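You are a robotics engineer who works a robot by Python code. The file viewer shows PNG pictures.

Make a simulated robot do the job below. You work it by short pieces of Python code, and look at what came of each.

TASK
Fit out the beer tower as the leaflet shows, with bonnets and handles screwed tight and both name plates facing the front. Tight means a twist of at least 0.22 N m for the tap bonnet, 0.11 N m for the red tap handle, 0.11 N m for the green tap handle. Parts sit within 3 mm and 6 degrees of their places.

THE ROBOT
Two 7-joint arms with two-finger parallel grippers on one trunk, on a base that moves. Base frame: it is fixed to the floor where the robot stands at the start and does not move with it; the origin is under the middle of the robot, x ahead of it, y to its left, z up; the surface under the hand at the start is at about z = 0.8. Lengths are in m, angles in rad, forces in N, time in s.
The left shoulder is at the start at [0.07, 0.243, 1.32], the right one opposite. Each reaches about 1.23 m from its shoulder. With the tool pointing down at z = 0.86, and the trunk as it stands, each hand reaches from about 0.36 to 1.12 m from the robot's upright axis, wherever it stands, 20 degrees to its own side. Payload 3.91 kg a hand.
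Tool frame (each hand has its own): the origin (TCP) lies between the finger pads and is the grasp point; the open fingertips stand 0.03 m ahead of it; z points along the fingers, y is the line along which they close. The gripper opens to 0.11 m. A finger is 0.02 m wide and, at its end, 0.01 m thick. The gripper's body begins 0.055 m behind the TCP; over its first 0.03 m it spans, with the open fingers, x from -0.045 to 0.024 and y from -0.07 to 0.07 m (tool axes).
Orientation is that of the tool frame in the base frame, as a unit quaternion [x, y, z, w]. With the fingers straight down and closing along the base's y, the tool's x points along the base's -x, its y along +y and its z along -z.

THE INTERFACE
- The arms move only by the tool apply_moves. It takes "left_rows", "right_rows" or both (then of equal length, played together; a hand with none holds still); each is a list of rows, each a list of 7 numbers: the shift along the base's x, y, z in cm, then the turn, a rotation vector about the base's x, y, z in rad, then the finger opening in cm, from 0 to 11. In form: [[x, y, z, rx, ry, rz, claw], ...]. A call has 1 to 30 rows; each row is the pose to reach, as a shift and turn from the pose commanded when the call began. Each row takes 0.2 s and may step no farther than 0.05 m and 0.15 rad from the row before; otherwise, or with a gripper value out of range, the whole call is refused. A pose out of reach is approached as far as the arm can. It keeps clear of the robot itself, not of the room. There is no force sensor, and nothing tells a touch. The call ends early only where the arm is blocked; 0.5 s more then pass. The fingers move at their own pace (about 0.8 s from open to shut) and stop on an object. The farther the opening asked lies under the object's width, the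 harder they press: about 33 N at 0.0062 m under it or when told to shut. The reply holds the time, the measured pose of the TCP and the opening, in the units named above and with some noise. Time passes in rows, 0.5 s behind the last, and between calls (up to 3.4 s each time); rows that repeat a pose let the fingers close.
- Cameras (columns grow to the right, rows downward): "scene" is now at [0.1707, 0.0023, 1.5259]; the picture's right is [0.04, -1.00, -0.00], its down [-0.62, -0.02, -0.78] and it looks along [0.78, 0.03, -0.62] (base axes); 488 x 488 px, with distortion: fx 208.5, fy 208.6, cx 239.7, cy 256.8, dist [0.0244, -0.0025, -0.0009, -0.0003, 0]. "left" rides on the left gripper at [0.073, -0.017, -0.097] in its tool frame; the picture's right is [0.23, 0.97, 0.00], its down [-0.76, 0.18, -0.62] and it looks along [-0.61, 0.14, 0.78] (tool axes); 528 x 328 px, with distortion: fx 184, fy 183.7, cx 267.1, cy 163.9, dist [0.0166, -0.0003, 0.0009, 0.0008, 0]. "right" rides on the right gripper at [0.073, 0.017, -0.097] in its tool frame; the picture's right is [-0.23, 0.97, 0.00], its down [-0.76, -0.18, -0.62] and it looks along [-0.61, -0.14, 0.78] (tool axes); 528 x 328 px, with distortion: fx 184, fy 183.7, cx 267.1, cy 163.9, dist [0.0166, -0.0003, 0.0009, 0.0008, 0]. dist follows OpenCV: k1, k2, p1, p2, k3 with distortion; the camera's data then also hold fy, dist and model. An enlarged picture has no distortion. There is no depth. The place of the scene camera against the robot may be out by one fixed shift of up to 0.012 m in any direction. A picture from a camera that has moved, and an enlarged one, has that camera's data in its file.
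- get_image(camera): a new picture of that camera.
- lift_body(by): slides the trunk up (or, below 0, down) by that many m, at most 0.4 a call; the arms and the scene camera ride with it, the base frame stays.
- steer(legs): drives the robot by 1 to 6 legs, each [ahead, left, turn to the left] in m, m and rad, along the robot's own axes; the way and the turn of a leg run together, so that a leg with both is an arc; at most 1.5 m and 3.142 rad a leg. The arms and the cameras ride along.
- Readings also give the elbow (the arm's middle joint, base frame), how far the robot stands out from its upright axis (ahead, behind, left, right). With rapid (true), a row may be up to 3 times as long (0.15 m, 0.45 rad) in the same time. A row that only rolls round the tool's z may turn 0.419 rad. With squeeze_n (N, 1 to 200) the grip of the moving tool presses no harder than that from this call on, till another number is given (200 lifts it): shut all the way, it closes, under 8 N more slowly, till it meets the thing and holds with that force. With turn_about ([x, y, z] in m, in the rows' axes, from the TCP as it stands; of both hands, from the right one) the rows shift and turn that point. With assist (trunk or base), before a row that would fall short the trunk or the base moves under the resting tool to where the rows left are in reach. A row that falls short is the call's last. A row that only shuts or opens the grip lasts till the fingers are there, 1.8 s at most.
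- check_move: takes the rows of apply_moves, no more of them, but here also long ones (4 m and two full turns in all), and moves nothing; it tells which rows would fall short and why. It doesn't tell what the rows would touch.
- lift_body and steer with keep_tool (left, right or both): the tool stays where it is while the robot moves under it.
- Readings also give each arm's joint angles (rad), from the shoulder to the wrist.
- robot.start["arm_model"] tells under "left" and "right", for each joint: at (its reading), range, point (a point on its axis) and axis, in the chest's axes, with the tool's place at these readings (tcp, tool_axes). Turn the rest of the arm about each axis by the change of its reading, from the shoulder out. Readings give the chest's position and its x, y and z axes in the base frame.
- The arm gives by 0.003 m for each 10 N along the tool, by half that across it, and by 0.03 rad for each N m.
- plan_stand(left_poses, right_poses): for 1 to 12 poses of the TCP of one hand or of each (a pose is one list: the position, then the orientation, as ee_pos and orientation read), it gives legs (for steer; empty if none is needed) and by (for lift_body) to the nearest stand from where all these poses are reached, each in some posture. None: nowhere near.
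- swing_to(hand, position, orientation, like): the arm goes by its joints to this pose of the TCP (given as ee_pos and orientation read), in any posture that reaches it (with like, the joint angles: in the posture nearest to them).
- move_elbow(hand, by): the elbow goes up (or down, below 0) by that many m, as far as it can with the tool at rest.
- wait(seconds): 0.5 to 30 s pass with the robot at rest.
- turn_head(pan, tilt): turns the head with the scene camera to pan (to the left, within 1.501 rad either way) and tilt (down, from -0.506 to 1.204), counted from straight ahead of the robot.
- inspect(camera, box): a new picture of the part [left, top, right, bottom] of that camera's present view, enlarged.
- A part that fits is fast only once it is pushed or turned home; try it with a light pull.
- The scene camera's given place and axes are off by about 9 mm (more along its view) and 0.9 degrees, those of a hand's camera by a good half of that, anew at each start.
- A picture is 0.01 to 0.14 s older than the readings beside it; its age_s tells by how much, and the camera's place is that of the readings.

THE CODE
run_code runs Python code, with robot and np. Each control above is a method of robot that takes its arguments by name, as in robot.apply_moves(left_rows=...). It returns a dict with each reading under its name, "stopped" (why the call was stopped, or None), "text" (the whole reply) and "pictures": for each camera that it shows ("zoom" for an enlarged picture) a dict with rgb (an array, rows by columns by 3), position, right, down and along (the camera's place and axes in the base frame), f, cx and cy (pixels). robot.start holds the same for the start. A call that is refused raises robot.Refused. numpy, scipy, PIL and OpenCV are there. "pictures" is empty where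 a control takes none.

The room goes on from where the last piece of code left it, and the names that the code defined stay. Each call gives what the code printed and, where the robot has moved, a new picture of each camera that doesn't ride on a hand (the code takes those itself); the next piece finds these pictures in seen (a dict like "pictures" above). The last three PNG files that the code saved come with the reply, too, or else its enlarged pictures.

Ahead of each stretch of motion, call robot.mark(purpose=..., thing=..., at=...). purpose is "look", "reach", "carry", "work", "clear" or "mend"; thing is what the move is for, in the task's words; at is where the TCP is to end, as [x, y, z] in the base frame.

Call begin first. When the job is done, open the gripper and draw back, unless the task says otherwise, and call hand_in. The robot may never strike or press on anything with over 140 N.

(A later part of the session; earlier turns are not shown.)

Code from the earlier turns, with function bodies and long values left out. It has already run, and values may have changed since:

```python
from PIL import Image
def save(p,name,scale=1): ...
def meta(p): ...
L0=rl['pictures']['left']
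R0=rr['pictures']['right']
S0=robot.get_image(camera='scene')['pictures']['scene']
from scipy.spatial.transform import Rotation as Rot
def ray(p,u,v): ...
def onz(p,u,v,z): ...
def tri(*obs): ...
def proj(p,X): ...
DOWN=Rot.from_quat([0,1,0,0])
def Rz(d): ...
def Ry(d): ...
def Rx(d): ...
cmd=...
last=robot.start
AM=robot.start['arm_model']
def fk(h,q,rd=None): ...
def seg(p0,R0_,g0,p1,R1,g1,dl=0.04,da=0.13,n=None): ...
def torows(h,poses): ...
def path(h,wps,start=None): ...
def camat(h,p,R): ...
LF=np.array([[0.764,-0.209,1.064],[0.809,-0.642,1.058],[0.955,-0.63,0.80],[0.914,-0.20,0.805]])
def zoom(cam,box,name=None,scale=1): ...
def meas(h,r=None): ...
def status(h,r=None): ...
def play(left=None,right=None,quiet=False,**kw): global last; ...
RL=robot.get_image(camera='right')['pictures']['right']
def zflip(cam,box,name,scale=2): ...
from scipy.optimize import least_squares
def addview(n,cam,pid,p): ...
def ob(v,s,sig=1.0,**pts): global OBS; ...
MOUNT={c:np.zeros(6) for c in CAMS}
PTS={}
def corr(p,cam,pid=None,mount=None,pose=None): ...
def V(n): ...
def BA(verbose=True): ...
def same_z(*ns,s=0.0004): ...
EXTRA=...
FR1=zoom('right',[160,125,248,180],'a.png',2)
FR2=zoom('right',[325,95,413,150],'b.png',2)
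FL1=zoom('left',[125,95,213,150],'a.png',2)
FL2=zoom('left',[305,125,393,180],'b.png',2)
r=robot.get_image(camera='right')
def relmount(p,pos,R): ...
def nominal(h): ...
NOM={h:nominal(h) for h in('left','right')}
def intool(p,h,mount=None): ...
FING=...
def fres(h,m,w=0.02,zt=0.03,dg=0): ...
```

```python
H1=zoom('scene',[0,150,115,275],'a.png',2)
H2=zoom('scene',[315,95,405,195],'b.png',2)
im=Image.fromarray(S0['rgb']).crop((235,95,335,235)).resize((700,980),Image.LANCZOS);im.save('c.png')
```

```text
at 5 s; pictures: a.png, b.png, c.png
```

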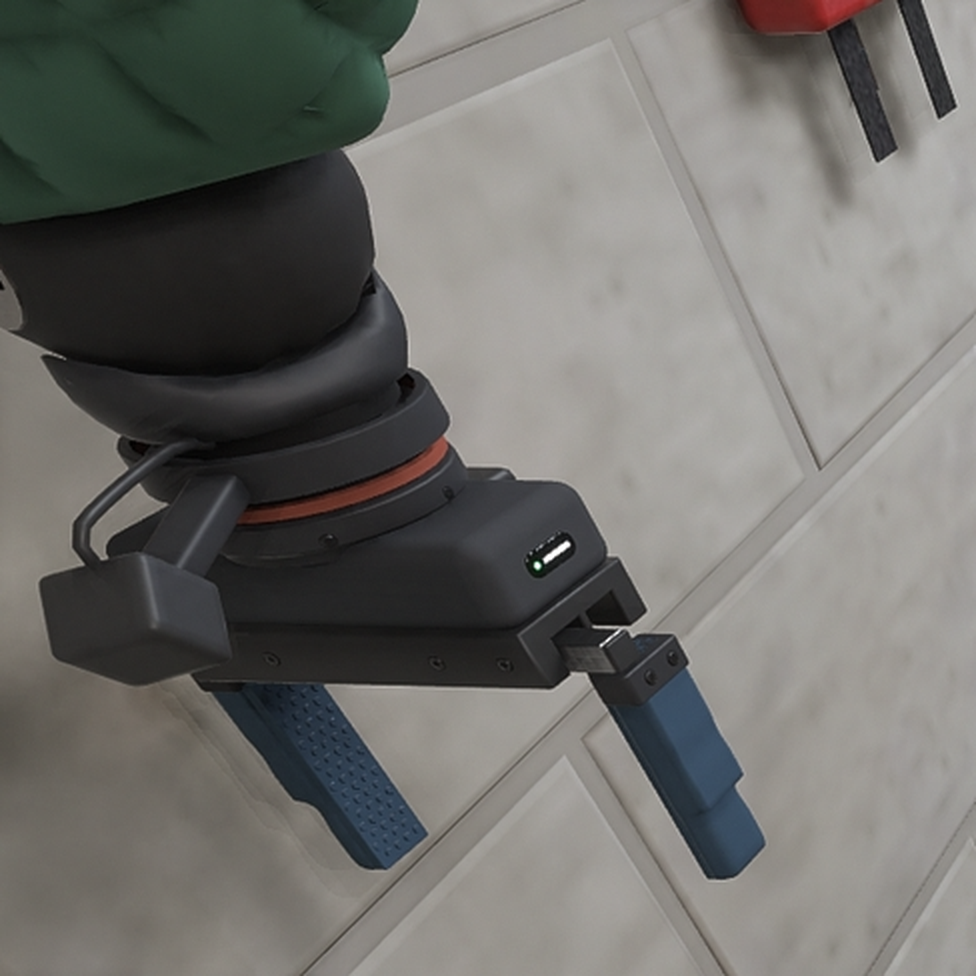

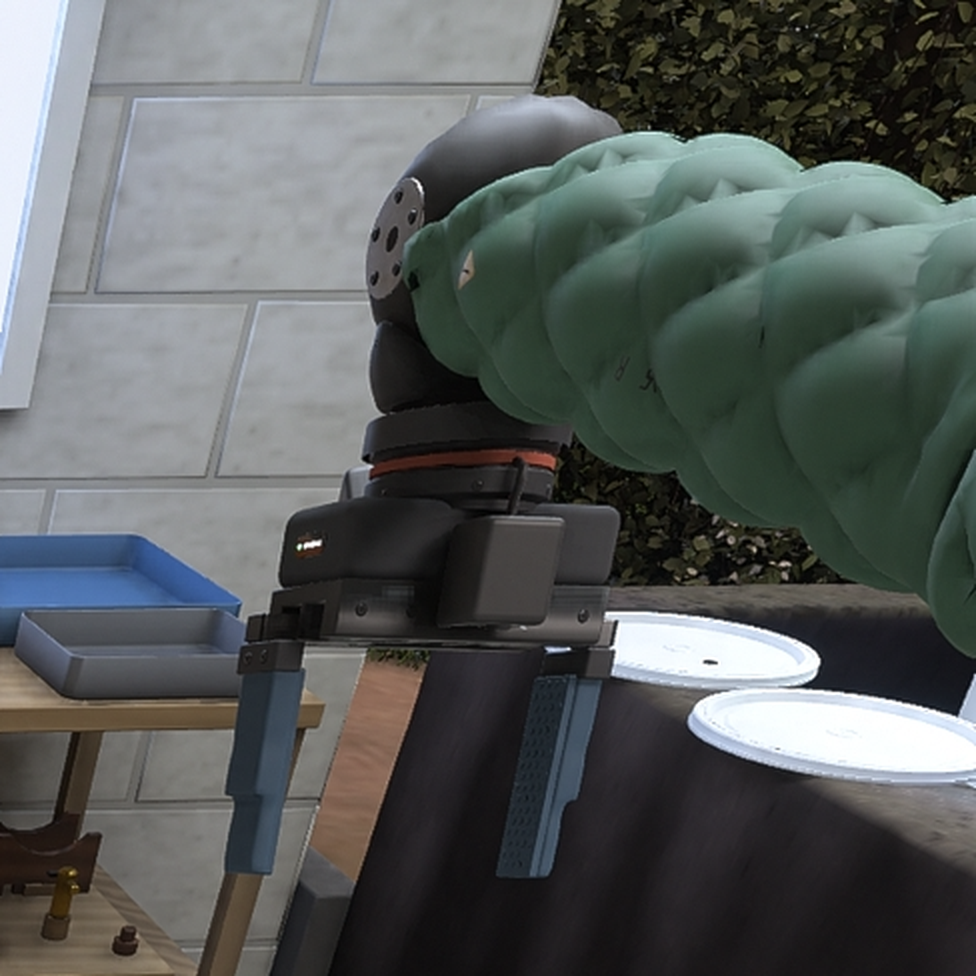

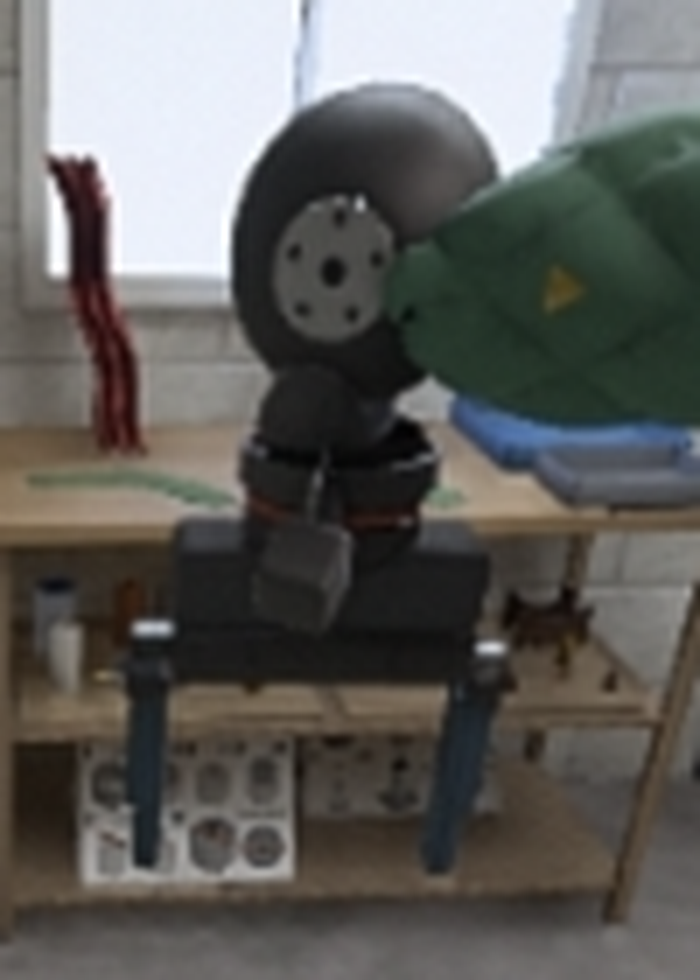

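```python
SC={'zt':0.027,'w':0.019}
def fing_extra(P,M):
    # tip depth and width are eliminated by a small inner solve
    def rs(zt,w): return np.concatenate([fres(h,M[h],w,zt)/1.5 for h in FING]+[[(zt-0.028)/0.003]])
    r0=rs(0.027,0.019);J=np.stack([(rs(0.028,0.019)-r0)/.001,(rs(0.027,0.0195)-r0)/.0005],1)
    d=np.linalg.lstsq(J,-r0,rcond=None)[0];SC['zt']=0.027+d[0];SC['w']=0.019+d[1]
    return r0+J@d
EXTRA.append(fing_extra)
ob('ZS2',2,2.0,trFL=(179,170),trFR=(623,152),trNR=(655,287),trNL=(180,309))
ob('ZR2',2,2.0,trNR=(66,405),trNL=(475,275),trFL=(488,436),trFR=(112,546))
ob('ZR4',2.5,2.0,trFL=(330,207),trFR=(995,66),trNR=(1230,428),trNL=(645,528))
ob('ZS1',2,3.0,spF=(870,308),spN=(858,546))
ob('ZR5',2.5,3.0,spF=(446,296),spN=(735,490))
ob('ZR3',2,3.0,spF=(207,490),spN=(222,68))
BA();print(SC)
G1=zoom('scene',[180,245,262,300],'a.png',2)
G2=zoom('right',[0,15,88,80],'b.png',2.5)
```

```text
rms 0.4198468346784554 bad []
scene [ 2.  -2.9 13.2] [-0.25 -0.17 -0.11] sd [2.1 2.4 2. ] [0.14 0.14 0.11]
left [-1.5  0.3  8.1] [-0.21  0.04  0.03] sd [0.5 1.3 1.7] [0.16 0.18 0.09]
right [-5.5  3.4  6.2] [ 0.59 -0.1  -0.08] sd [0.3 1.3 1.7] [0.09 0.08 0.07]
l0 [-0.1  0.1 -0. ] [ 0.01 -0.    0.  ]
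r0 [0.2 0.  0.1] [-0.02  0.   -0.  ]
r1 [-0.1 -0.1 -0. ] [-0.02 -0.01  0.01]
s0 [ 0.1 -0.  -0. ] [0. 0. 0.]
b1 [ 0.677  -0.1045  0.834 ] [0.8 0.7 2.3]
bdFR [ 1.0247 -0.1129  0.8094] [3.8 1.2 4.7]
bpFL [0.8572 0.2987 0.8212] [1.  1.3 2.4]
bpFR [0.8809 0.0824 0.821 ] [0.9 0.9 2.3]
bpNL [0.6215 0.2726 0.8214] [1.  1.  2.3]
bpNR [0.6451 0.0565 0.8213] [1.  1.  2.4]
hg [0.7812 0.3822 0.9068] [1.3 1.  2.4]
lev1 [ 0.8248 -0.029   0.8773] [0.7 0.7 2.2]
lev2 [ 0.831  -0.0886  0.8774] [0.7 0.7 2.2]
rFl [0.852  0.1629 0.8302] [0.9 1.  2.3]
rFr [0.858  0.1041 0.83  ] [0.9 0.9 2.3]
rNr [0.6621 0.0828 0.8302] [1.  1.  2.3]
rbF [0.8206 0.1764 0.8303] [0.9 0.9 2.3]
rbN [0.6835 0.1614 0.83  ] [0.9 1.  2.3]
rfF [0.8309 0.0839 0.8301] [0.8 0.8 2.3]
rfN [0.6932 0.0695 0.83  ] [0.8 0.8 2.3]
sF_fl [0.8442 0.2587 1.0626] [1.  1.1 2.2]
sF_fr [0.8452 0.2459 1.0626] [1.  1.  2.2]
sF_nl [0.7854 0.2521 1.0626] [0.9 1.  2.2]
sF_nr [0.7866 0.2395 1.0624] [0.9 1.  2.2]
sN_fl [0.7018 0.2439 1.0628] [0.8 0.9 2.2]
sN_fr [0.7042 0.2304 1.0623] [0.8 0.9 2.2]
sN_nl [0.6431 0.2369 1.0628] [0.7 0.9 2.2]
sN_nr [0.6455 0.2239 1.0622] [0.7 0.9 2.2]
spF [0.8125 0.1316 0.975 ] [1.6 1.6 3. ]
spN [0.7026 0.1188 0.9749] [1.3 1.7 3.1]
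tapF [0.8075 0.1682 1.0543] [0.8 0.9 2.2]
tapN [0.6988 0.1564 1.0544] [1.  0.9 2.2]
trFL [0.9721 0.1067 0.8358] [1.1 1.4 2.7]
trFR [ 0.9926 -0.0806  0.8349] [1.1 1.2 2.7]
trNL [0.8893 0.0988 0.8364] [1.2 1.3 2.7]
trNR [ 0.9087 -0.089   0.8366] [1.2 1.2 2.7]
w1 [ 0.7516 -0.0968  0.8211] [0.8 0.7 2.3]
w2 [0.8925 0.4057 0.8212] [1.6 1.3 2.3]
{'zt': np.float64(0.027128428406857297), 'w': np.float64(0.019166082171086545)}
at 5 s; pictures: a.png, b.png
```

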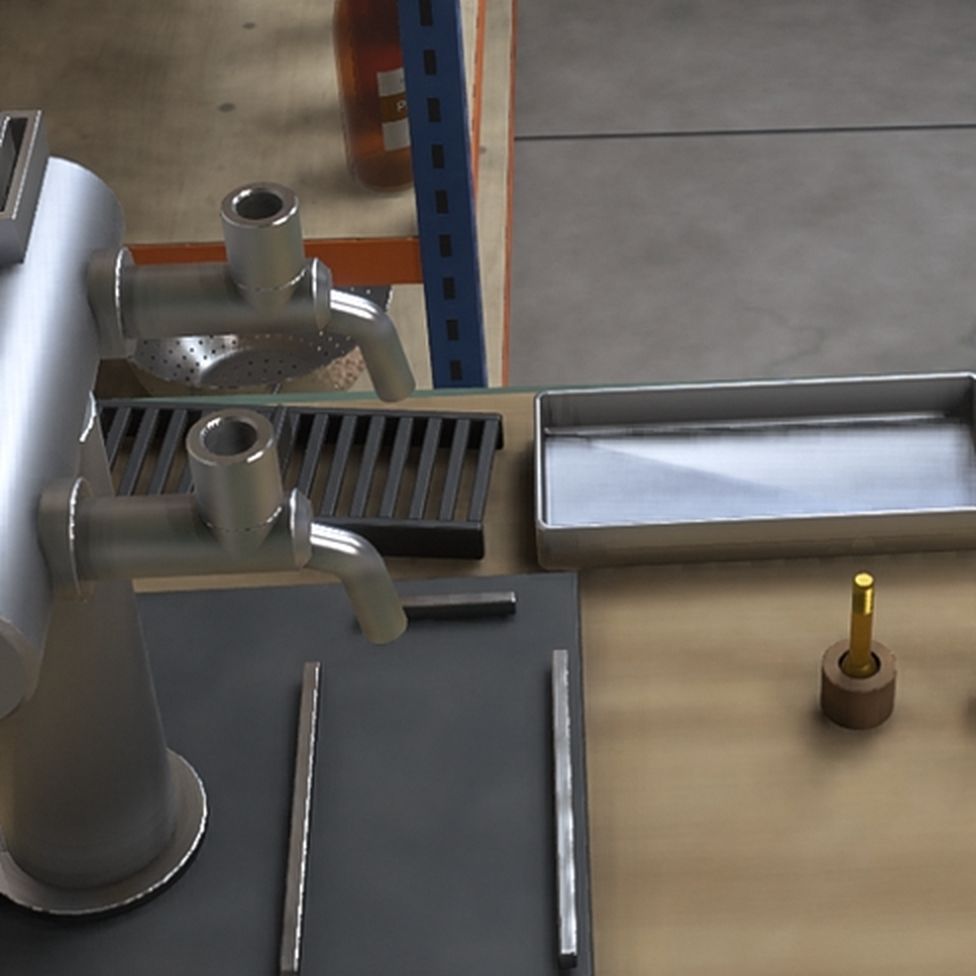

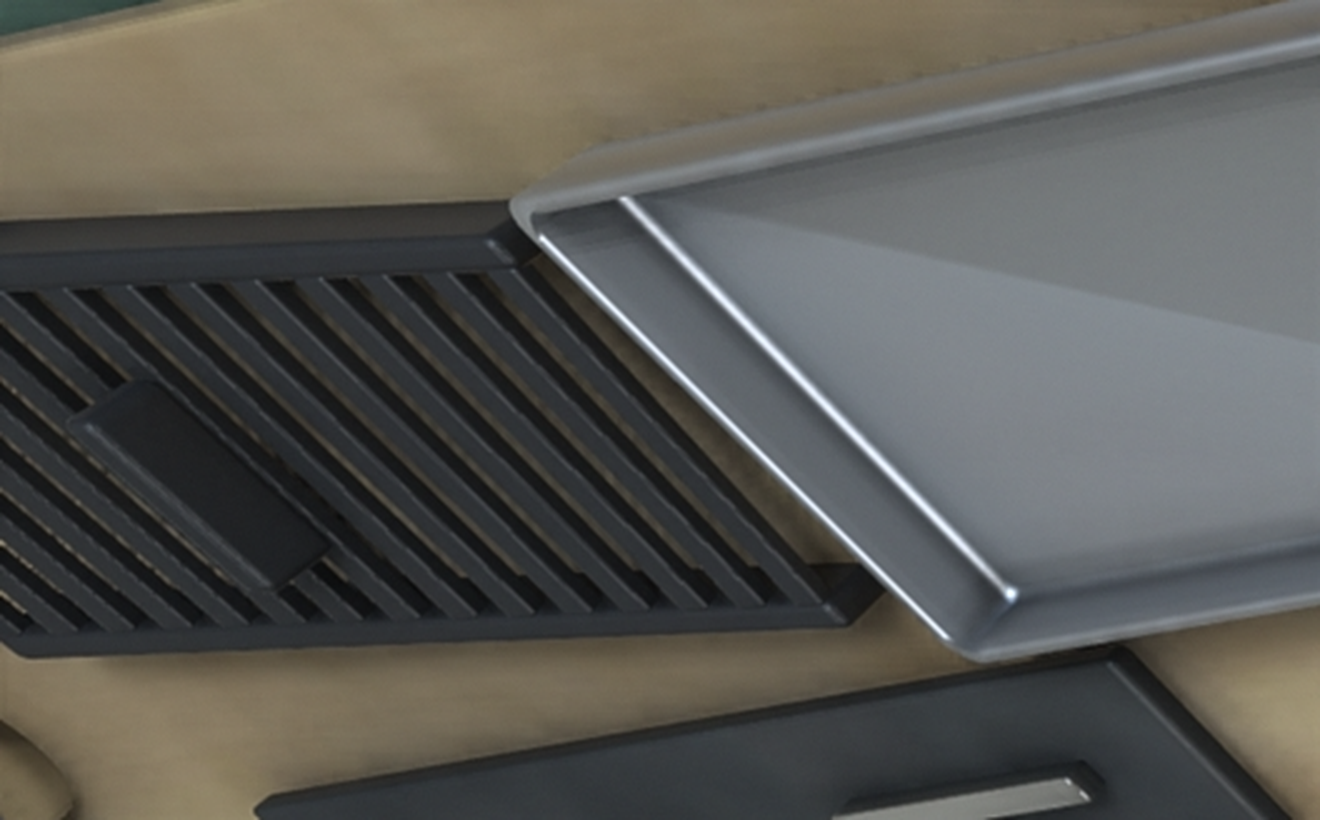

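```python
addview('G1','scene','s1',G1);addview('G2','right','r1',G2)
ob('G1',2,1.0,tapF=(260,204),tapN=(231,434),lev1=(863,579),rfF=(560,651),rfN=(568,953),rbF=(312,663),rFr=(514,597),bpFR=(576,574))
ob('G1',2,2.0,grNR=(483,521),grFR=(503,415),finF=(283,406))
ob('G2',2.5,2.0,grFR=(487,238),grNR=(846,626),grNL=(22,657),finF=(72,427),finN=(262,588))
ob('ZR2',2,2.0,grNR=(512,264),grFL=(906,336),finN=(742,286),finF=(730,362))
ob('ZL2',2,2.0,grNL=(370,428),grFL=(378,571))
ob('ZS3',2,2.0,prL=(192,620),prR=(362,612),pgL=(263,402),pgR=(421,395))
ob('ZL1',2,2.0,prR=(308,112),prL=(512,143),pgR=(360,453),pgL=(536,475))
ob('ZR5',2.5,2.0,prL=(554,470),prR=(637,465),hr=(163,231))
BA(verbose=['grNR','grFR','grNL','grFL','finF','finN','prL','prR','pgL','pgR'])
print(onz(V('ZR5'),163/2.5,231/2.5,0.907),onz(V('ZL2'),544/2,411/2,0.834))
```

```text
rms 0.4720562568244801 bad [('ZR2', 'grNR', [2.3, 2.6])]
scene [ 1.7 -1.9 12.7] [-0.17 -0.13 -0.1 ] sd [2.  2.3 1.9] [0.12 0.13 0.1 ]
left [-1.4  0.3  7.9] [-0.26  0.02  0.02] sd [0.5 1.3 1.7] [0.15 0.17 0.09]
right [-5.5  3.4  6. ] [ 0.57 -0.1  -0.07] sd [0.2 1.3 1.7] [0.09 0.08 0.07]
l0 [-0.1  0.1 -0. ] [ 0.01 -0.    0.  ]
r0 [ 0.2 -0.   0.1] [-0.02  0.   -0.  ]
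r1 [-0.1 -0.1 -0.1] [-0.03 -0.01  0.  ]
s0 [ 0.3 -0.   0. ] [0.01 0.01 0.01]
s1 [-0.2  0.  -0.1] [-0.01 -0.   -0.  ]
finF [0.947  0.2064 0.8501] [1.  1.5 2.6]
finN [0.9164 0.2077 0.8481] [1.1 1.9 2.8]
grFL [0.967  0.295  0.8301] [2.2 1.6 3.2]
grFR [0.9655 0.1206 0.8305] [1.  1.7 2.7]
grNL [0.8972 0.2951 0.8304] [1.2 1.6 2.5]
grNR [0.8957 0.1194 0.8322] [1.1 1.5 2.6]
pgL [0.6728 0.3607 0.8784] [1.4 1.2 3. ]
pgR [0.6785 0.312  0.877 ] [1.4 1.2 2.9]
prL [0.5946 0.3526 0.8768] [1.1 1.1 2.7]
prR [0.5993 0.3039 0.8771] [1.  1.1 2.6]
[0.7865 0.3135 0.907 ] [0.8725 0.3572 0.834 ]
at 5 s; pictures: none, as the robot has not moved
```

```python
S0c=corr(S0,'scene');RLc=corr(RL,'right');R0c=corr(R0,'right');L0c=corr(L0,'left')
print('floor/wall',onz(S0c,290/2,892/2,0),onz(S0c,266/2,950/2,0))
print('knob',tri((S0c,32/2,763/2),(RLc,153/2,425/2)))
print('left cam floor/wall',onz(L0c,523/2,425/2,0))
for n,(u,v) in dict(tabNL=(165,743),tabNR=(903,708),tabFL=(273,534),tabFR=(760,524)).items(): print(n,onz(S0c,u/2,v/2,0.8))
# shelf near right post: rays of two cameras against vertical planes
def az(p,u,v):
    o,d=ray(p,u,v);return o[:2],d[:2]/np.linalg.norm(d[:2])
def cross2(a,b):
    t=np.linalg.solve(np.stack([a[1],-b[1]],1),b[0]-a[0]);return a[0]+a[1]*t[0]
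print('post R',cross2(az(S0c,436/2,510/2),az(R0c,665/2,300/2)),cross2(az(S0c,436/2,510/2),az(L0c,410/2,370/2)))
print('post L',cross2(az(S0c,337/2,500/2),az(L0c,516/2,380/2)))
o,d=ray(S0c,210/2,305/2)
for y in(0.55,0.6,0.65):print('blanket',o+d*(y-o[1])/d[1])
print(robot.plan_stand(right_poses=[[0.945,0.207,0.858,*(Ry(28)*Rz(-180)*DOWN).as_quat()]])['text'])
```

```text
floor/wall [0.4205 0.5254 0.    ] [0.3136 0.5417 0.    ]
knob (array([0.3547, 0.4882, 1.0226]), [0.0008, 0.0008])
left cam floor/wall [2.2403 0.7936 0.    ]
tabNL [0.4663 0.5227 0.8   ]
tabNR [ 0.573 -0.71   0.8  ]
tabFL [0.9754 0.5678 0.8   ]
tabFR [ 1.063 -0.707  0.8  ]
post R [1.5472 0.2378] [1.5611 0.2402]
post L [1.4783 0.6142]
blanket [1.0421 0.55   1.325 ]
blanket [1.1204 0.6    1.3073]
blanket [1.1987 0.65   1.2895]
legs: [[0.15, 0.15, 0.0], [0.0, 0.0, 0.262]]
by: -0.1
at 5 s; pictures: scene
```

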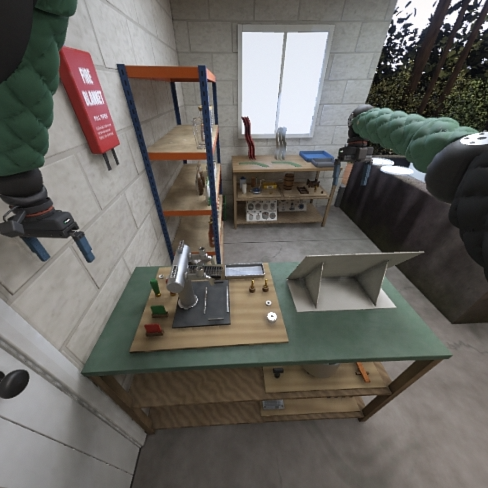

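```python
TH=6.2
U=np.array([np.cos(np.radians(TH)),np.sin(np.radians(TH)),0]);B=np.array([-U[1],U[0],0]);Z=np.array([0,0,1.])  # B: towards the back
TC=np.array([0.7571,0.1228,0])  # tray place centre
def W(u,b,z): return TC+u*U+b*B+z*Z
def toW(p): d=np.array(p)-TC;return np.array([d@U,d@B,d[2]])
for n in['tapF','tapN','spF','spN','rbF','rbN','rfF','rfN','rFr','rFl','rNr','sF_fl','sF_fr','sF_nl','sF_nr','sN_fl','sN_fr','sN_nl','sN_nr','bpFL','bpNR','prL','prR','pgL','pgR']: print(n,toW(PTS[n]))
def obstacles(stage=0):
    O={}
    O['bar']=(W(-.078,.119,1.02),W(.078,.119,1.02),.036)
    O['col']=(W(0,.119,.82),W(0,.119,1.0),.031)
    for s,n in((-1,'N'),(1,'F')):
        O['slot'+n]=(W(s*.046,.119,1.056),W(s*.097,.119,1.056),.01)
        O['body'+n]=(W(s*.055,.09,1.02),W(s*.055,.03,1.02),.014)
        O['tap'+n]=(W(s*.055,.04,1.02),W(s*.055,.04,1.047),.014)
        O['sp1'+n]=(W(s*.055,.03,1.02),W(s*.055,.005,1.01),.007)
        O['sp2'+n]=(W(s*.055,.005,1.01),W(s*.055,0,.977),.007)
    return O
OB=obstacles()
for n,p in(('lev1',PTS['lev1']),('lev2',PTS['lev2'])): OB[n]=(p-[0,0,.05],p-[0,0,.005],.012)
OB['hr']=(np.array([.7865,.3135,.82]),np.array([.7865,.3135,.893]),.016);OB['hg']=(np.array([.781,.382,.82]),np.array([.781,.382,.893]),.016)
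for n in'rg': OB['p'+n]=(PTS['p'+n+'L']-[0,0,.005],PTS['p'+n+'R']-[0,0,.005],.005)
OB['knob']=(np.array([.355,.488,1.02]),np.array([.35,.54,1.02]),.035)
OB['leaf']=(LF[0],LF[1],.01)
def grid(xs,ys,zs): return np.array([[x,y,z] for x in xs for y in ys for z in zs])
def handpts(h,g):
    s=1 if h=='right' else -1;g=g/200
    P=[(grid([-.024,0,.024],np.linspace(-.06,.06,9),[-.055,-.078,-.1]),0,'body'),
       (grid([-.045],[-.02,0,.02],[-.06,-.08,-.1]),0,'box'),
       (grid([-.01,.01],[-g,-g-.01,g,g+.01],[.028,.015,0]),0,'tip'),(grid([-.011,.011],[-g,-g-.016,g,g+.016],[-.01,-.03,-.055]),0,'finger'),
       (grid([0],[0],[-.11,-.125,-.14]),.041,'flange'),(grid([0],[0],[-.19]),.057,'ball'),
       (np.array([[.082,.019*s,-.107]]),.029,'cam'),(np.array([[.07,.016*s,-.135]]),.012,'cable')]
    return P
def segd(P,a,b):
    d=b-a;t=np.clip((P-a)@d/(d@d),0,1);return np.linalg.norm(P-a-t[:,None]*d,axis=1)
def walld(P): return (0.545+0.109*(P[:,0]-0.35)-P[:,1])*0.994
def clear(h,p,R,g,elbow=None,skip=(),extra=None):
    res=[]
    L=[(R.apply(P)+p,r,n) for P,r,n in handpts(h,g)+(extra or [])]
    if elbow is not None:
        w=p+R.apply([0,0,-.19]);L.append((w+np.linspace(.2,1,12)[:,None]*(elbow-w),.07,'forearm'))
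    for P,r,n in L:
        for k,(a,b,rr) in OB.items():
            if k in skip: continue
            res.append((float(segd(P,a,b).min()-r-rr),n,k))
        res.append((float(walld(P).min()-r),n,'wall'))
        if n not in('tip','finger','held'): res.append((float(P[:,2].min()-r-.82),n,'board'))
    res.sort();return [(round(a*1000),b,c) for a,b,c in res[:3]]
def chest(dx=0,dy=0,th=0,dz=0,rd=None):
    rd=rd or last;C=np.array(rd['chest axes']).T;c=np.array(rd['chest position'])
    return {'chest axes':(Rz(th).as_matrix()@C).T,'chest position':c+[dx+.012,dy,dz-.007]}
def ik(h,p,R,q0,rd,qref=None,wq=0.003):
    lo,hi=np.array(AM[h]['range']).T;qref=q0 if qref is None else qref
    def f(q):
        t,Rt,_=fk(h,q,rd);return np.r_[t-p,0.3*Rot.from_matrix(Rt@R.as_matrix().T).as_rotvec(),wq*(q-qref)]
    s=least_squares(f,np.clip(q0,lo+.021,hi-.021),bounds=(lo+.02,hi-.02))
    return s.x,np.linalg.norm(s.fun[:6]),fk(h,s.x,rd)[2][3]
def lean(d,deg):  # tilt so that the wrist leans towards the level direction d
    return Rot.from_rotvec(np.radians(deg)*np.cross(Z,d)/np.linalg.norm(d))
tests=[('tray pick',[.899,.005,.845],Rz(96.2)*DOWN,2),('tray place',W(0,-.04,.86),Rz(186.2)*DOWN,1),
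 ('grate pick',[.938,.207,.858],lean([1,0,0],28)*Rz(180)*DOWN,2),('grate place',W(0,-.007,.895),lean(-B,28)*Rz(96.2)*DOWN,1),
 ('tapF',W(.055,.04,1.08),Rz(186)*DOWN,5),('tapN',W(-.055,.04,1.08),Rz(186)*DOWN,5),('b1',[.677,-.104,.845],Rz(186)*DOWN,5)]
for st in[(0,0,0,0),(.12,0,0,0),(.12,0,0,-.1),(.13,0,6,-.1)]:
    print(st);rd=chest(*st)
    for n,p,R,g in tests:
        q,e,el=ik('right',np.array(p),R,np.array([1.5,.6,-1.5,1.2,-1.3,1.3,0]),rd)
        print('  ',n,q.round(2),round(e,4),el.round(2),clear('right',np.array(p),R,g,el))
```

```text
tapF [0.0552 0.0395 1.0547]
tapN [-0.054   0.0395  1.0547]
spF [0.0562 0.0027 0.9752]
spN [-0.0545  0.0019  0.975 ]
rbF [0.0691 0.0463 0.8306]
rbN [-0.0688  0.0462  0.8303]
rfF [ 0.0693 -0.0468  0.8304]
rfN [-0.069  -0.0463  0.8304]
rFr [ 0.0985 -0.0296  0.8303]
rFl [0.0989 0.0295 0.8305]
rNr [-0.0987 -0.0295  0.8305]
sF_fl [0.1015 0.1256 1.0628]
sF_fr [0.1011 0.1127 1.0628]
sF_nl [0.0423 0.1255 1.0628]
sF_nr [0.0421 0.1127 1.0627]
sN_fl [-0.0419  0.1263  1.063 ]
sN_fr [-0.041   0.1126  1.0625]
sN_nl [-0.1011  0.1257  1.063 ]
sN_nr [-0.1001  0.1125  1.0624]
bpFL [0.1187 0.1639 0.8215]
bpNR [-0.1183 -0.0539  0.8216]
prL [-0.1368  0.246   0.8768]
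prR [-0.1373  0.1971  0.8771]
pgL [-0.0581  0.2457  0.8784]
pgR [-0.0577  0.1966  0.877 ]
(0, 0, 0, 0)
   tray pick [ 1.31  0.3  -1.68  1.21 -1.75  1.31  2.42] 0.0001 [ 0.59 -0.37  1.17] [(-28, 'forearm', 'leaf'), (20, 'body', 'lev1'), (41, 'finger', 'lev1')]
   tray place [ 1.32  0.31 -1.74  1.55 -1.81  1.33  1.18] 0.0001 [ 0.59 -0.37  1.18] [(18, 'ball', 'sp1F'), (18, 'ball', 'sp1N'), (18, 'ball', 'sp2F')]
   grate pick [ 1.28 -0.36 -1.65  0.14 -1.4   1.67  0.51] 0.035 [ 0.56 -0.02  1.17] [(-12, 'forearm', 'tapF'), (-1, 'forearm', 'bodyF'), (4, 'forearm', 'sp1F')]
   grate place [ 1.2   0.41 -1.54  1.6  -1.67  1.03  2.59] 0.0001 [ 0.56 -0.42  1.13] [(16, 'body', 'sp2N'), (16, 'body', 'sp2F'), (20, 'forearm', 'leaf')]
   tapF [ 1.61  0.16 -1.71  1.43 -1.51  1.44  1.16] 0.0001 [ 0.62 -0.29  1.33] [(13, 'tip', 'tapF'), (18, 'tip', 'bar'), (19, 'tip', 'bodyF')]
   tapN [ 1.61  0.24 -1.7   1.73 -1.55  1.45  1.38] 0.0001 [ 0.62 -0.33  1.33] [(13, 'tip', 'tapN'), (18, 'tip', 'bar'), (19, 'tip', 'bodyN')]
   b1 [ 1.23  0.68 -1.7   1.89 -1.94  1.34  1.16] 0.0001 [ 0.5  -0.55  1.16] [(43, 'forearm', 'leaf'), (68, 'cam', 'lev2'), (72, 'ball', 'leaf')]
(0.12, 0, 0, 0)
   tray pick [ 1.17  0.43 -1.55  1.57 -1.93  1.43  2.62] 0.0001 [ 0.67 -0.43  1.12] [(-61, 'forearm', 'leaf'), (20, 'body', 'lev1'), (41, 'finger', 'lev1')]
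   tray place [ 1.24  0.37 -1.7   1.82 -1.93  1.41  1.39] 0.0001 [ 0.69 -0.4   1.14] [(-20, 'forearm', 'leaf'), (18, 'ball', 'sp1F'), (18, 'ball', 'sp1N')]
   grate pick [ 1.31 -0.08 -1.75  0.83 -1.27  1.58  0.9 ] 0.0 [ 0.72 -0.16  1.17] [(44, 'forearm', 'leaf'), (62, 'forearm', 'sp1F'), (62, 'forearm', 'sp2F')]
   grate place [ 0.94  0.46 -1.32  1.88 -1.95  1.23  2.76] 0.0001 [ 0.61 -0.45  1.03] [(-7, 'forearm', 'leaf'), (16, 'body', 'sp2N'), (16, 'body', 'sp2F')]
   tapF [ 1.61  0.22 -1.7   1.73 -1.55  1.44  1.4 ] 0.0001 [ 0.74 -0.32  1.33] [(13, 'tip', 'tapF'), (18, 'tip', 'bar'), (19, 'tip', 'bodyF')]
   tapN [ 1.6   0.25 -1.68  1.97 -1.59  1.46  1.62] 0.0001 [ 0.74 -0.34  1.32] [(13, 'tip', 'tapN'), (18, 'tip', 'bar'), (19, 'tip', 'bodyN')]
   b1 [ 1.12  0.76 -1.67  2.14 -2.07  1.41  1.33] 0.0001 [ 0.58 -0.59  1.13] [(27, 'forearm', 'leaf'), (68, 'cam', 'lev2'), (72, 'ball', 'leaf')]
(0.12, 0, 0, -0.1)
   tray pick [ 1.34  0.46 -1.6   1.65 -1.79  1.46  2.68] 0.0001 [ 0.69 -0.45  1.1 ] [(-67, 'forearm', 'leaf'), (20, 'body', 'lev1'), (41, 'finger', 'lev1')]
   tray place [ 1.39  0.38 -1.69  1.9  -1.79  1.45  1.43] 0.0001 [ 0.71 -0.41  1.12] [(-37, 'forearm', 'leaf'), (18, 'ball', 'sp1F'), (18, 'ball', 'sp1N')]
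   grate pick [ 1.43 -0.03 -1.74  0.96 -1.19  1.63  0.98] 0.0 [ 0.74 -0.19  1.13] [(-3, 'forearm', 'leaf'), (65, 'forearm', 'sp1F'), (65, 'forearm', 'sp2F')]
   grate place [ 2.12  0.05 -2.55  1.96 -0.24  0.18  1.98] 0.0002 [ 0.68 -0.25  1.47] [(16, 'body', 'sp2N'), (16, 'body', 'sp2F'), (29, 'box', 'sp2F')]
   tapF [ 1.76  0.22 -1.68  1.73 -1.4   1.47  1.38] 0.0001 [ 0.73 -0.32  1.31] [(13, 'tip', 'tapF'), (18, 'tip', 'bar'), (19, 'tip', 'bodyF')]
   tapN [ 1.79  0.25 -1.68  1.97 -1.39  1.44  1.59] 0.0001 [ 0.72 -0.34  1.33] [(13, 'tip', 'tapN'), (18, 'tip', 'bar'), (19, 'tip', 'bodyN')]
   b1 [ 1.28  0.78 -1.66  2.23 -1.91  1.47  1.38] 0.0001 [ 0.6  -0.59  1.1 ] [(25, 'forearm', 'leaf'), (68, 'cam', 'lev2'), (72, 'ball', 'leaf')]
(0.13, 0, 6, -0.1)
   tray pick [ 1.31  0.59 -1.57  1.75 -1.81  1.47  2.73] 0.0001 [ 0.72 -0.46  1.09] [(-65, 'forearm', 'leaf'), (20, 'body', 'lev1'), (41, 'finger', 'lev1')]
   tray place [ 1.37  0.51 -1.67  1.98 -1.81  1.46  1.49] 0.0001 [ 0.74 -0.41  1.11] [(-51, 'forearm', 'leaf'), (18, 'ball', 'sp1F'), (18, 'ball', 'sp1N')]
   grate pick [ 1.45  0.13 -1.75  1.11 -1.16  1.57  1.05] 0.0 [ 0.78 -0.21  1.14] [(-2, 'forearm', 'leaf'), (65, 'cam', 'board'), (75, 'body', 'board')]
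   grate place [ 2.11  0.2  -2.55  2.04 -0.85  0.16  2.55] 0.0005 [ 0.72 -0.27  1.46] [(16, 'body', 'sp2N'), (16, 'body', 'sp2F'), (29, 'box', 'sp2F')]
   tapF [ 1.76  0.35 -1.68  1.82 -1.41  1.48  1.45] 0.0001 [ 0.76 -0.33  1.31] [(13, 'tip', 'tapF'), (18, 'tip', 'bar'), (19, 'tip', 'bodyF')]
   tapN [ 1.79  0.36 -1.68  2.05 -1.4   1.45  1.66] 0.0001 [ 0.76 -0.34  1.32] [(13, 'tip', 'tapN'), (18, 'tip', 'bar'), (19, 'tip', 'bodyN')]
   b1 [ 1.26  0.9  -1.64  2.31 -1.93  1.47  1.43] 0.0001 [ 0.62 -0.6   1.1 ] [(19, 'forearm', 'leaf'), (68, 'cam', 'lev2'), (72, 'ball', 'leaf')]
at 5 s; pictures: none, as the robot has not moved
```

```python
def sync(r):
    global last
    last=r
    for h in cmd:
        p,R=meas(h,r);cmd[h]['p']=p;cmd[h]['R']=R
old={h:(cmd[h]['p']-meas(h)[0],cmd[h]['R']*meas(h)[1].inv()) for h in cmd}
robot.mark(purpose='reach',thing='drip tray',at=[0.899,0.005,0.845])
r=robot.steer(legs=[[0.12,0,0]]);print(r['text']);sync(r)
S2=robot.get_image(camera='scene')['pictures']['scene'];print(meta(S2))
```

```text
t: 8.4
left_ee_pos: [0.7214, 0.4763, 1.1901]
left_orientation: [0.0, 1.0, 0.001, -0.002]
left_finger_gap: 0.1104
left_joint angles: [2.496, -0.202, 2.459, 2.129, -2.311, -0.757, -1.162]
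left_elbow: [0.5338, 0.1572, 1.7302]
right_ee_pos: [1.1574, -0.3981, 1.2463]
right_orientation: [0.983, 0.088, -0.16, -0.015]
right_finger_gap: 0.1099
right_joint angles: [1.758, 0.349, -1.908, 0.435, -1.229, 1.93, -0.11]
right_elbow: [0.7006, -0.3941, 1.406]
trunk travel left (down, up): [-0.765, 0.175]
robot x, y, heading: [0.1186, 0.0006, 0.002]
stands out: [1.172, 0.27, 0.546, 0.49]
chest position: [0.1334, -0.0011, 1.3187]
chest axes: [[0.9999, 0.0001, -0.0117], [0.0, 1.0, 0.001], [0.0117, -0.001, 0.9999]]
head pan, tilt: [0.037, 0.661]
{'position': array([0.2925, 0.0023, 1.5257]), 'right': array([ 0.0362, -0.9993, -0.0014]), 'down': array([-0.6237, -0.0215, -0.7814]), 'along': array([ 0.7808,  0.0292, -0.6241]), 'f': 208.5, 'cx': 239.7, 'cy': 256.8, 'fy': 208.6, 'dist': array([ 0.0244, -0.0025, -0.0009, -0.0003,  0.    ]), 'model': 'radial', 'age_s': 0.013}
at 8 s; pictures: scene
```

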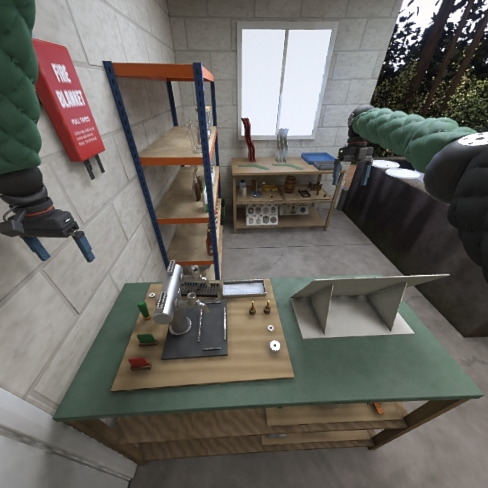

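```python
from PIL import ImageDraw
def zat(cam,X,size=82,name=None,scale=2,marks=None,base=None):
    p0=base or robot.get_image(camera=cam)['pictures'][cam]
    u,v=proj(corr(p0,cam),X)[0];H,Wd=p0['rgb'].shape[:2]
    w=size;h=size*H/Wd
    l=int(np.clip(round(u-w/2),0,Wd-w));t=int(np.clip(round(v-h/2),0,H-h))
    p=zoom(cam,[l,t,l+w,t+round(h)])
    if name: show(p,cam,name,scale,marks)
    return p
def show(p,cam,name,scale=2,marks=None,lines=None,pid=None,crop=None,gamma=None):
    a=p['rgb']
    if gamma: a=(255*(a/255.)**gamma).astype(np.uint8)
    im=Image.fromarray(a);im=im.resize((int(im.width*scale),int(im.height*scale)),Image.LANCZOS);d=ImageDraw.Draw(im);q=corr(p,cam,pid)
    def px(X): return (proj(q,X)+.5)*scale-.5
    if marks is not None:
        if not isinstance(marks,dict): marks={n:PTS[n] for n in marks}
        for n,X in marks.items():
            x,y=px(X)[0]
            if -50<x<im.width+50 and -50<y<im.height+50:
                d.line([x-5,y,x+5,y],fill=(255,0,255));d.line([x,y-5,x,y+5],fill=(255,0,255));d.text((x+6,y+4),n,fill=(0,255,255))
    for L in lines or []:
        d.line([tuple(a) for a in px(L)],fill=(255,0,255))
    if crop: im=im.crop(crop)
    im.save(name)
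T1=zat('scene',W(0,.06,.98),82,'a.png',2,list(PTS))
T2=zat('scene',[.83,.02,.83],90,'b.png',2,list(PTS))
T3=robot.get_image(camera='left')['pictures']['left'];show(T3,'left','c.png',2,list(PTS))
```

```text
at 8 s; pictures: a.png, b.png, c.png
```

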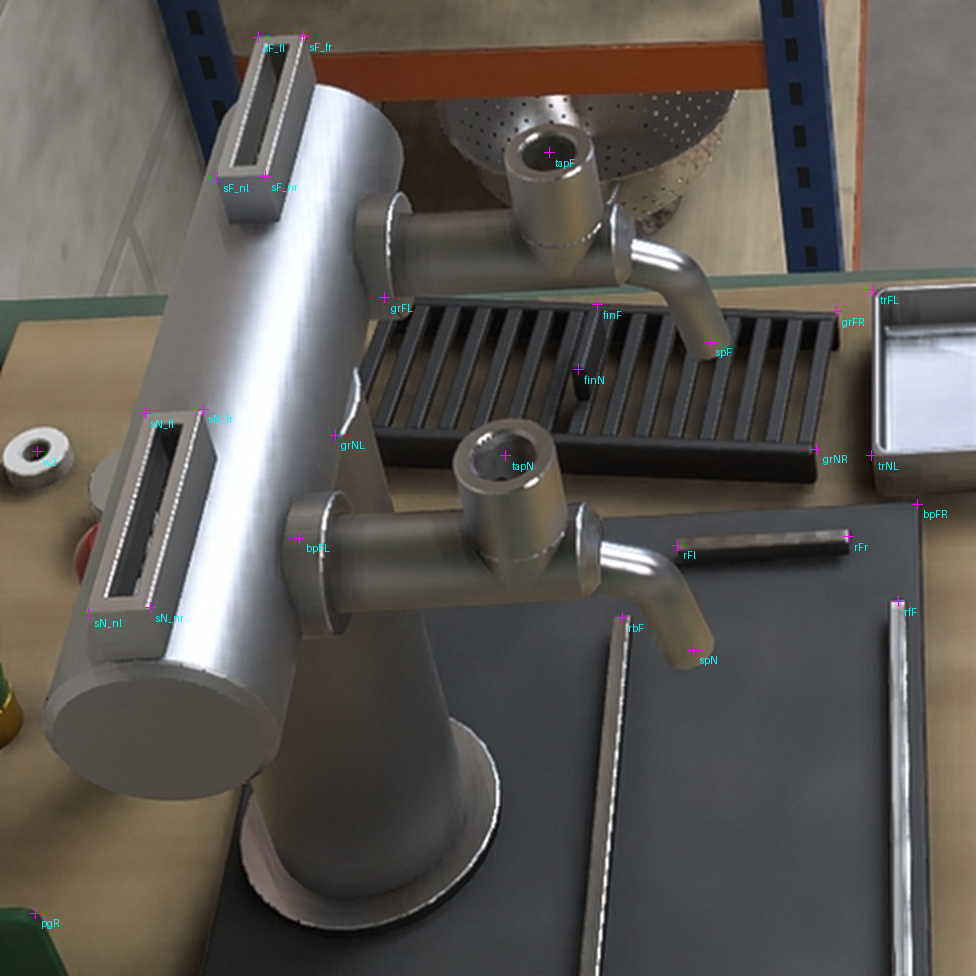

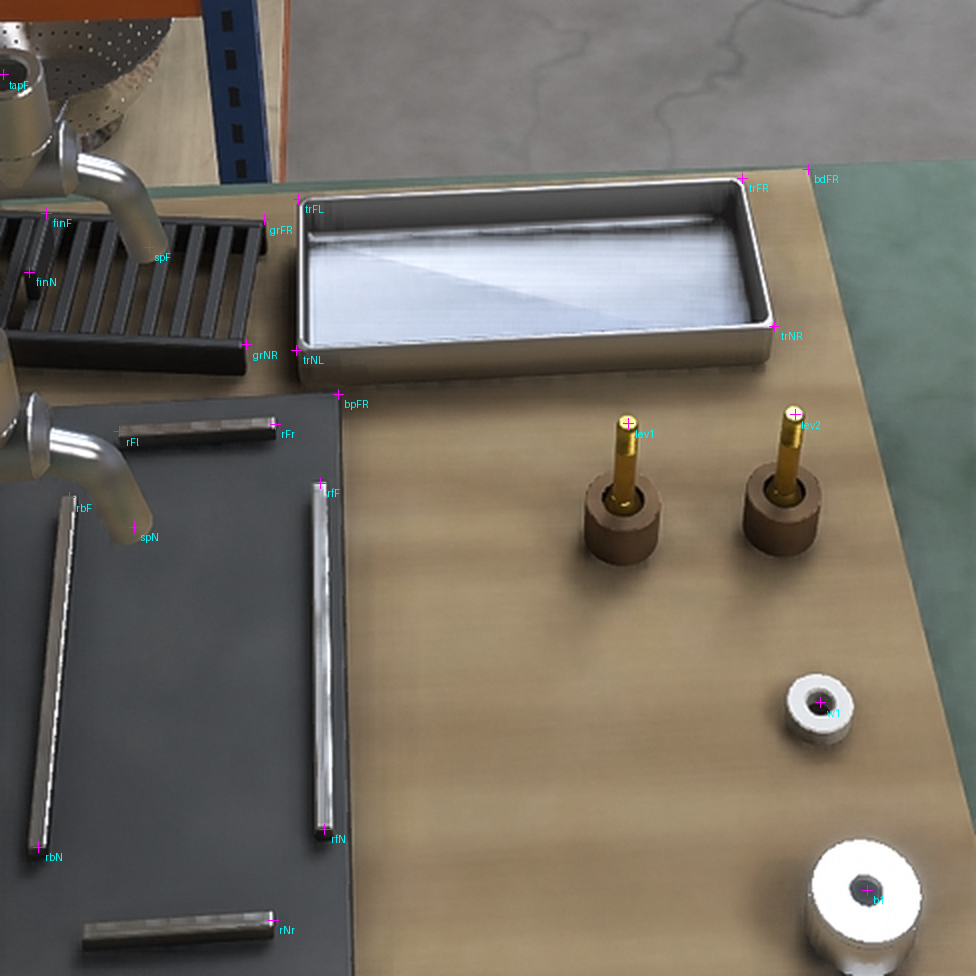

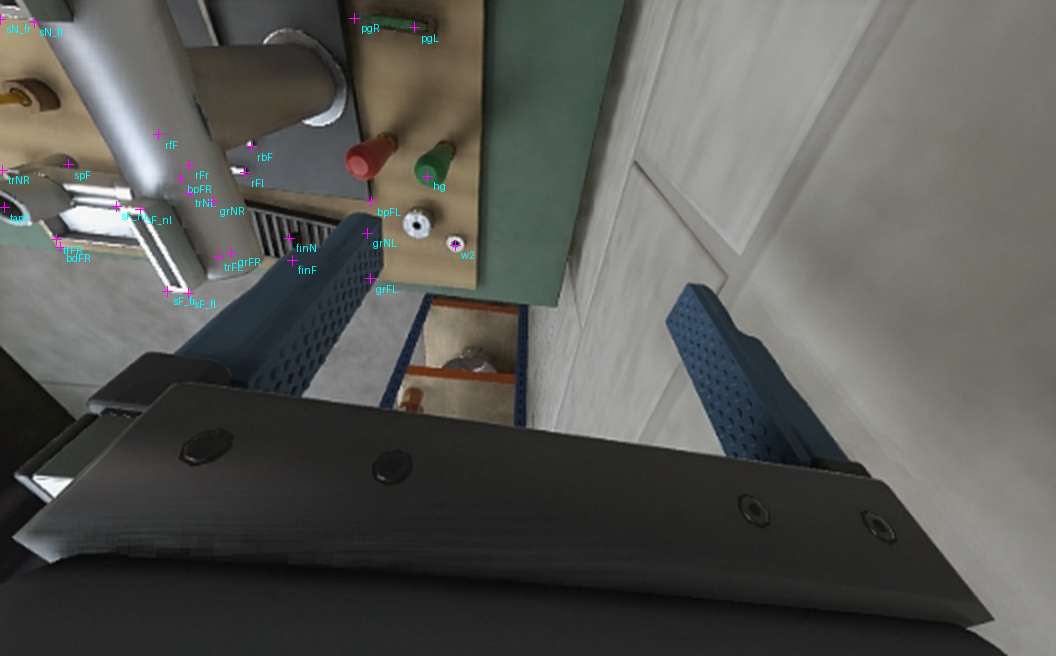

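```python
def pic(cam): return robot.get_image(camera=cam)['pictures'][cam]
def toolfrom(p,h):
    A=np.stack([p['right'],p['down'],p['along']],1);o,An=NOM[h]
    R=Rot.from_matrix(A@An.T);return np.array(p['position'])-R.apply(o),R
def true(h): return toolfrom(pic(h),h)
def rep(h):
    p,R=true(h);c=cmd[h];pm,Rm=meas(h)
    print(h,'true',p,'true-cmd',((p-c['p'])*1000).round(1),np.degrees((R*c['R'].inv()).as_rotvec()).round(2),'read-true',((pm-p)*1000).round(1),'elbow',last[h+'_elbow'],clear(h,p,R,c['g'],np.array(last[h+'_elbow'])))
    return p,R
for h in cmd:
    p,R=true(h);cmd[h]['p']=p;cmd[h]['R']=R;rep(h)
addview('T1','scene','s2',T1);addview('T2','scene','s2',T2)
ob('T1',2,tapF=(549,151),tapN=(504,456),sF_fl=(259,37),sF_fr=(304,36),sF_nr=(265,176),sF_nl=(217,177),sN_fl=(146,412),sN_fr=(201,410),sN_nr=(151,609),sN_nl=(88,611),w2=(36,450),rbF=(622,617),rfF=(897,602),rFr=(848,535),rFl=(678,545))
ob('T2',2,lev1=(627,423),lev2=(794,414),w1=(820,702),b1=(866,890),rfF=(319,484),rfN=(323,829),rbN=(37,848),rNr=(273,918),rNl=(83,931),rFr=(275,423),bpFR=(338,394))
T4=zoom('left',[160,55,248,135],'a.png',2)
wp=[dict(p=[0.905,-0.04,1.10],R=Rz(96.2)*DOWN,g=4.0)]
print(robot.check_move(right_rows=torows('right',path('right',wp)))['text'])
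r=play(right=path('right',wp));rep('right')
```

```text
left true [0.7205 0.4752 1.1872] true-cmd [0. 0. 0.] [0. 0. 0.] read-true [0.9 1.1 2.9] elbow [0.5338, 0.1572, 1.7302] [(38, 'finger', 'wall'), (44, 'tip', 'wall'), (47, 'body', 'wall')]
right true [ 1.157  -0.3991  1.2452] true-cmd [0. 0. 0.] [0. 0. 0.] read-true [0.4 1.  1.1] elbow [0.7006, -0.3941, 1.406] [(267, 'forearm', 'leaf'), (375, 'tip', 'leaf'), (401, 'finger', 'leaf')]
every row is in reach
t=12.2 right p=[ 0.9042 -0.0395  1.1035] err_mm=[-0.8  0.5  3.5] rerr_deg=[-0.82  0.12  0.12] gap=0.0399 q=[1.895, 0.461, -2.04, 1.73, -1.332, 1.229, 2.621] stopped=None
right true [ 0.904  -0.0387  1.1027] true-cmd [-1.   1.3  2.7] [-0.77  0.19 -0.03] read-true [ 0.2 -0.8  0.8] elbow [0.6687, -0.4542, 1.4674] [(176, 'cam', 'leaf'), (179, 'body', 'leaf'), (182, 'tip', 'sp2F')]
at 12 s; pictures: scene, a.png
```

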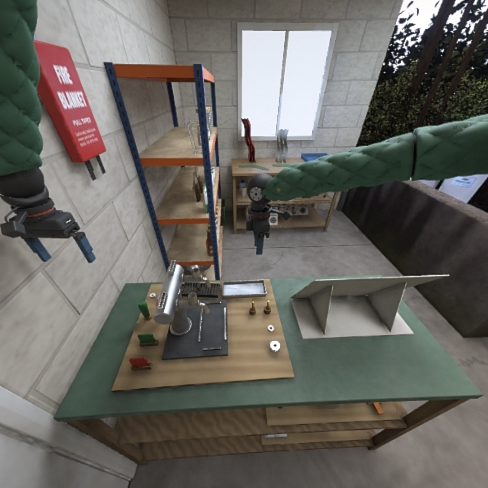

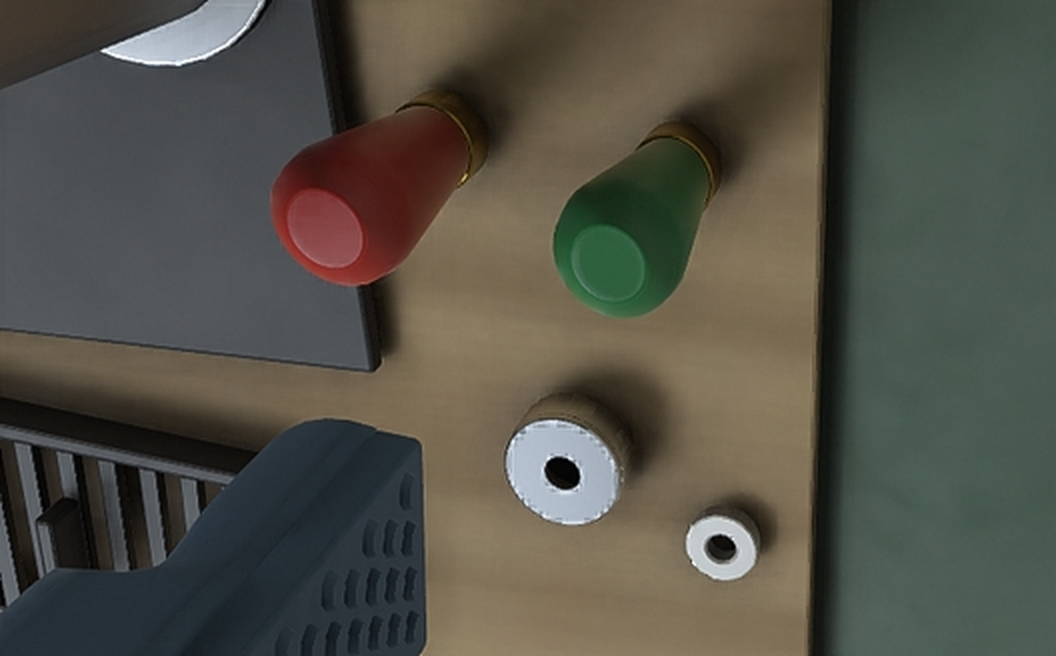

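```python
def resync(h):
    p,R=true(h);cmd[h]['p']=p;cmd[h]['R']=R
resync('right')
addview('T4','left','l1',T4)
ob('T4',2,hr=(324,227),hg=(608,262),b2=(562,472),w2=(721,548),bpFL=(374,372))
A0=pic('right');show(A0,'right','a.png',2,list(PTS))
A1=zat('right',[.94,.01,.83],150,'b.png',2,list(PTS))
A2=zat('right',W(0,.04,1.05),110,'c.png',2,list(PTS))
```

```text
at 12 s; pictures: a.png, b.png, c.png
```

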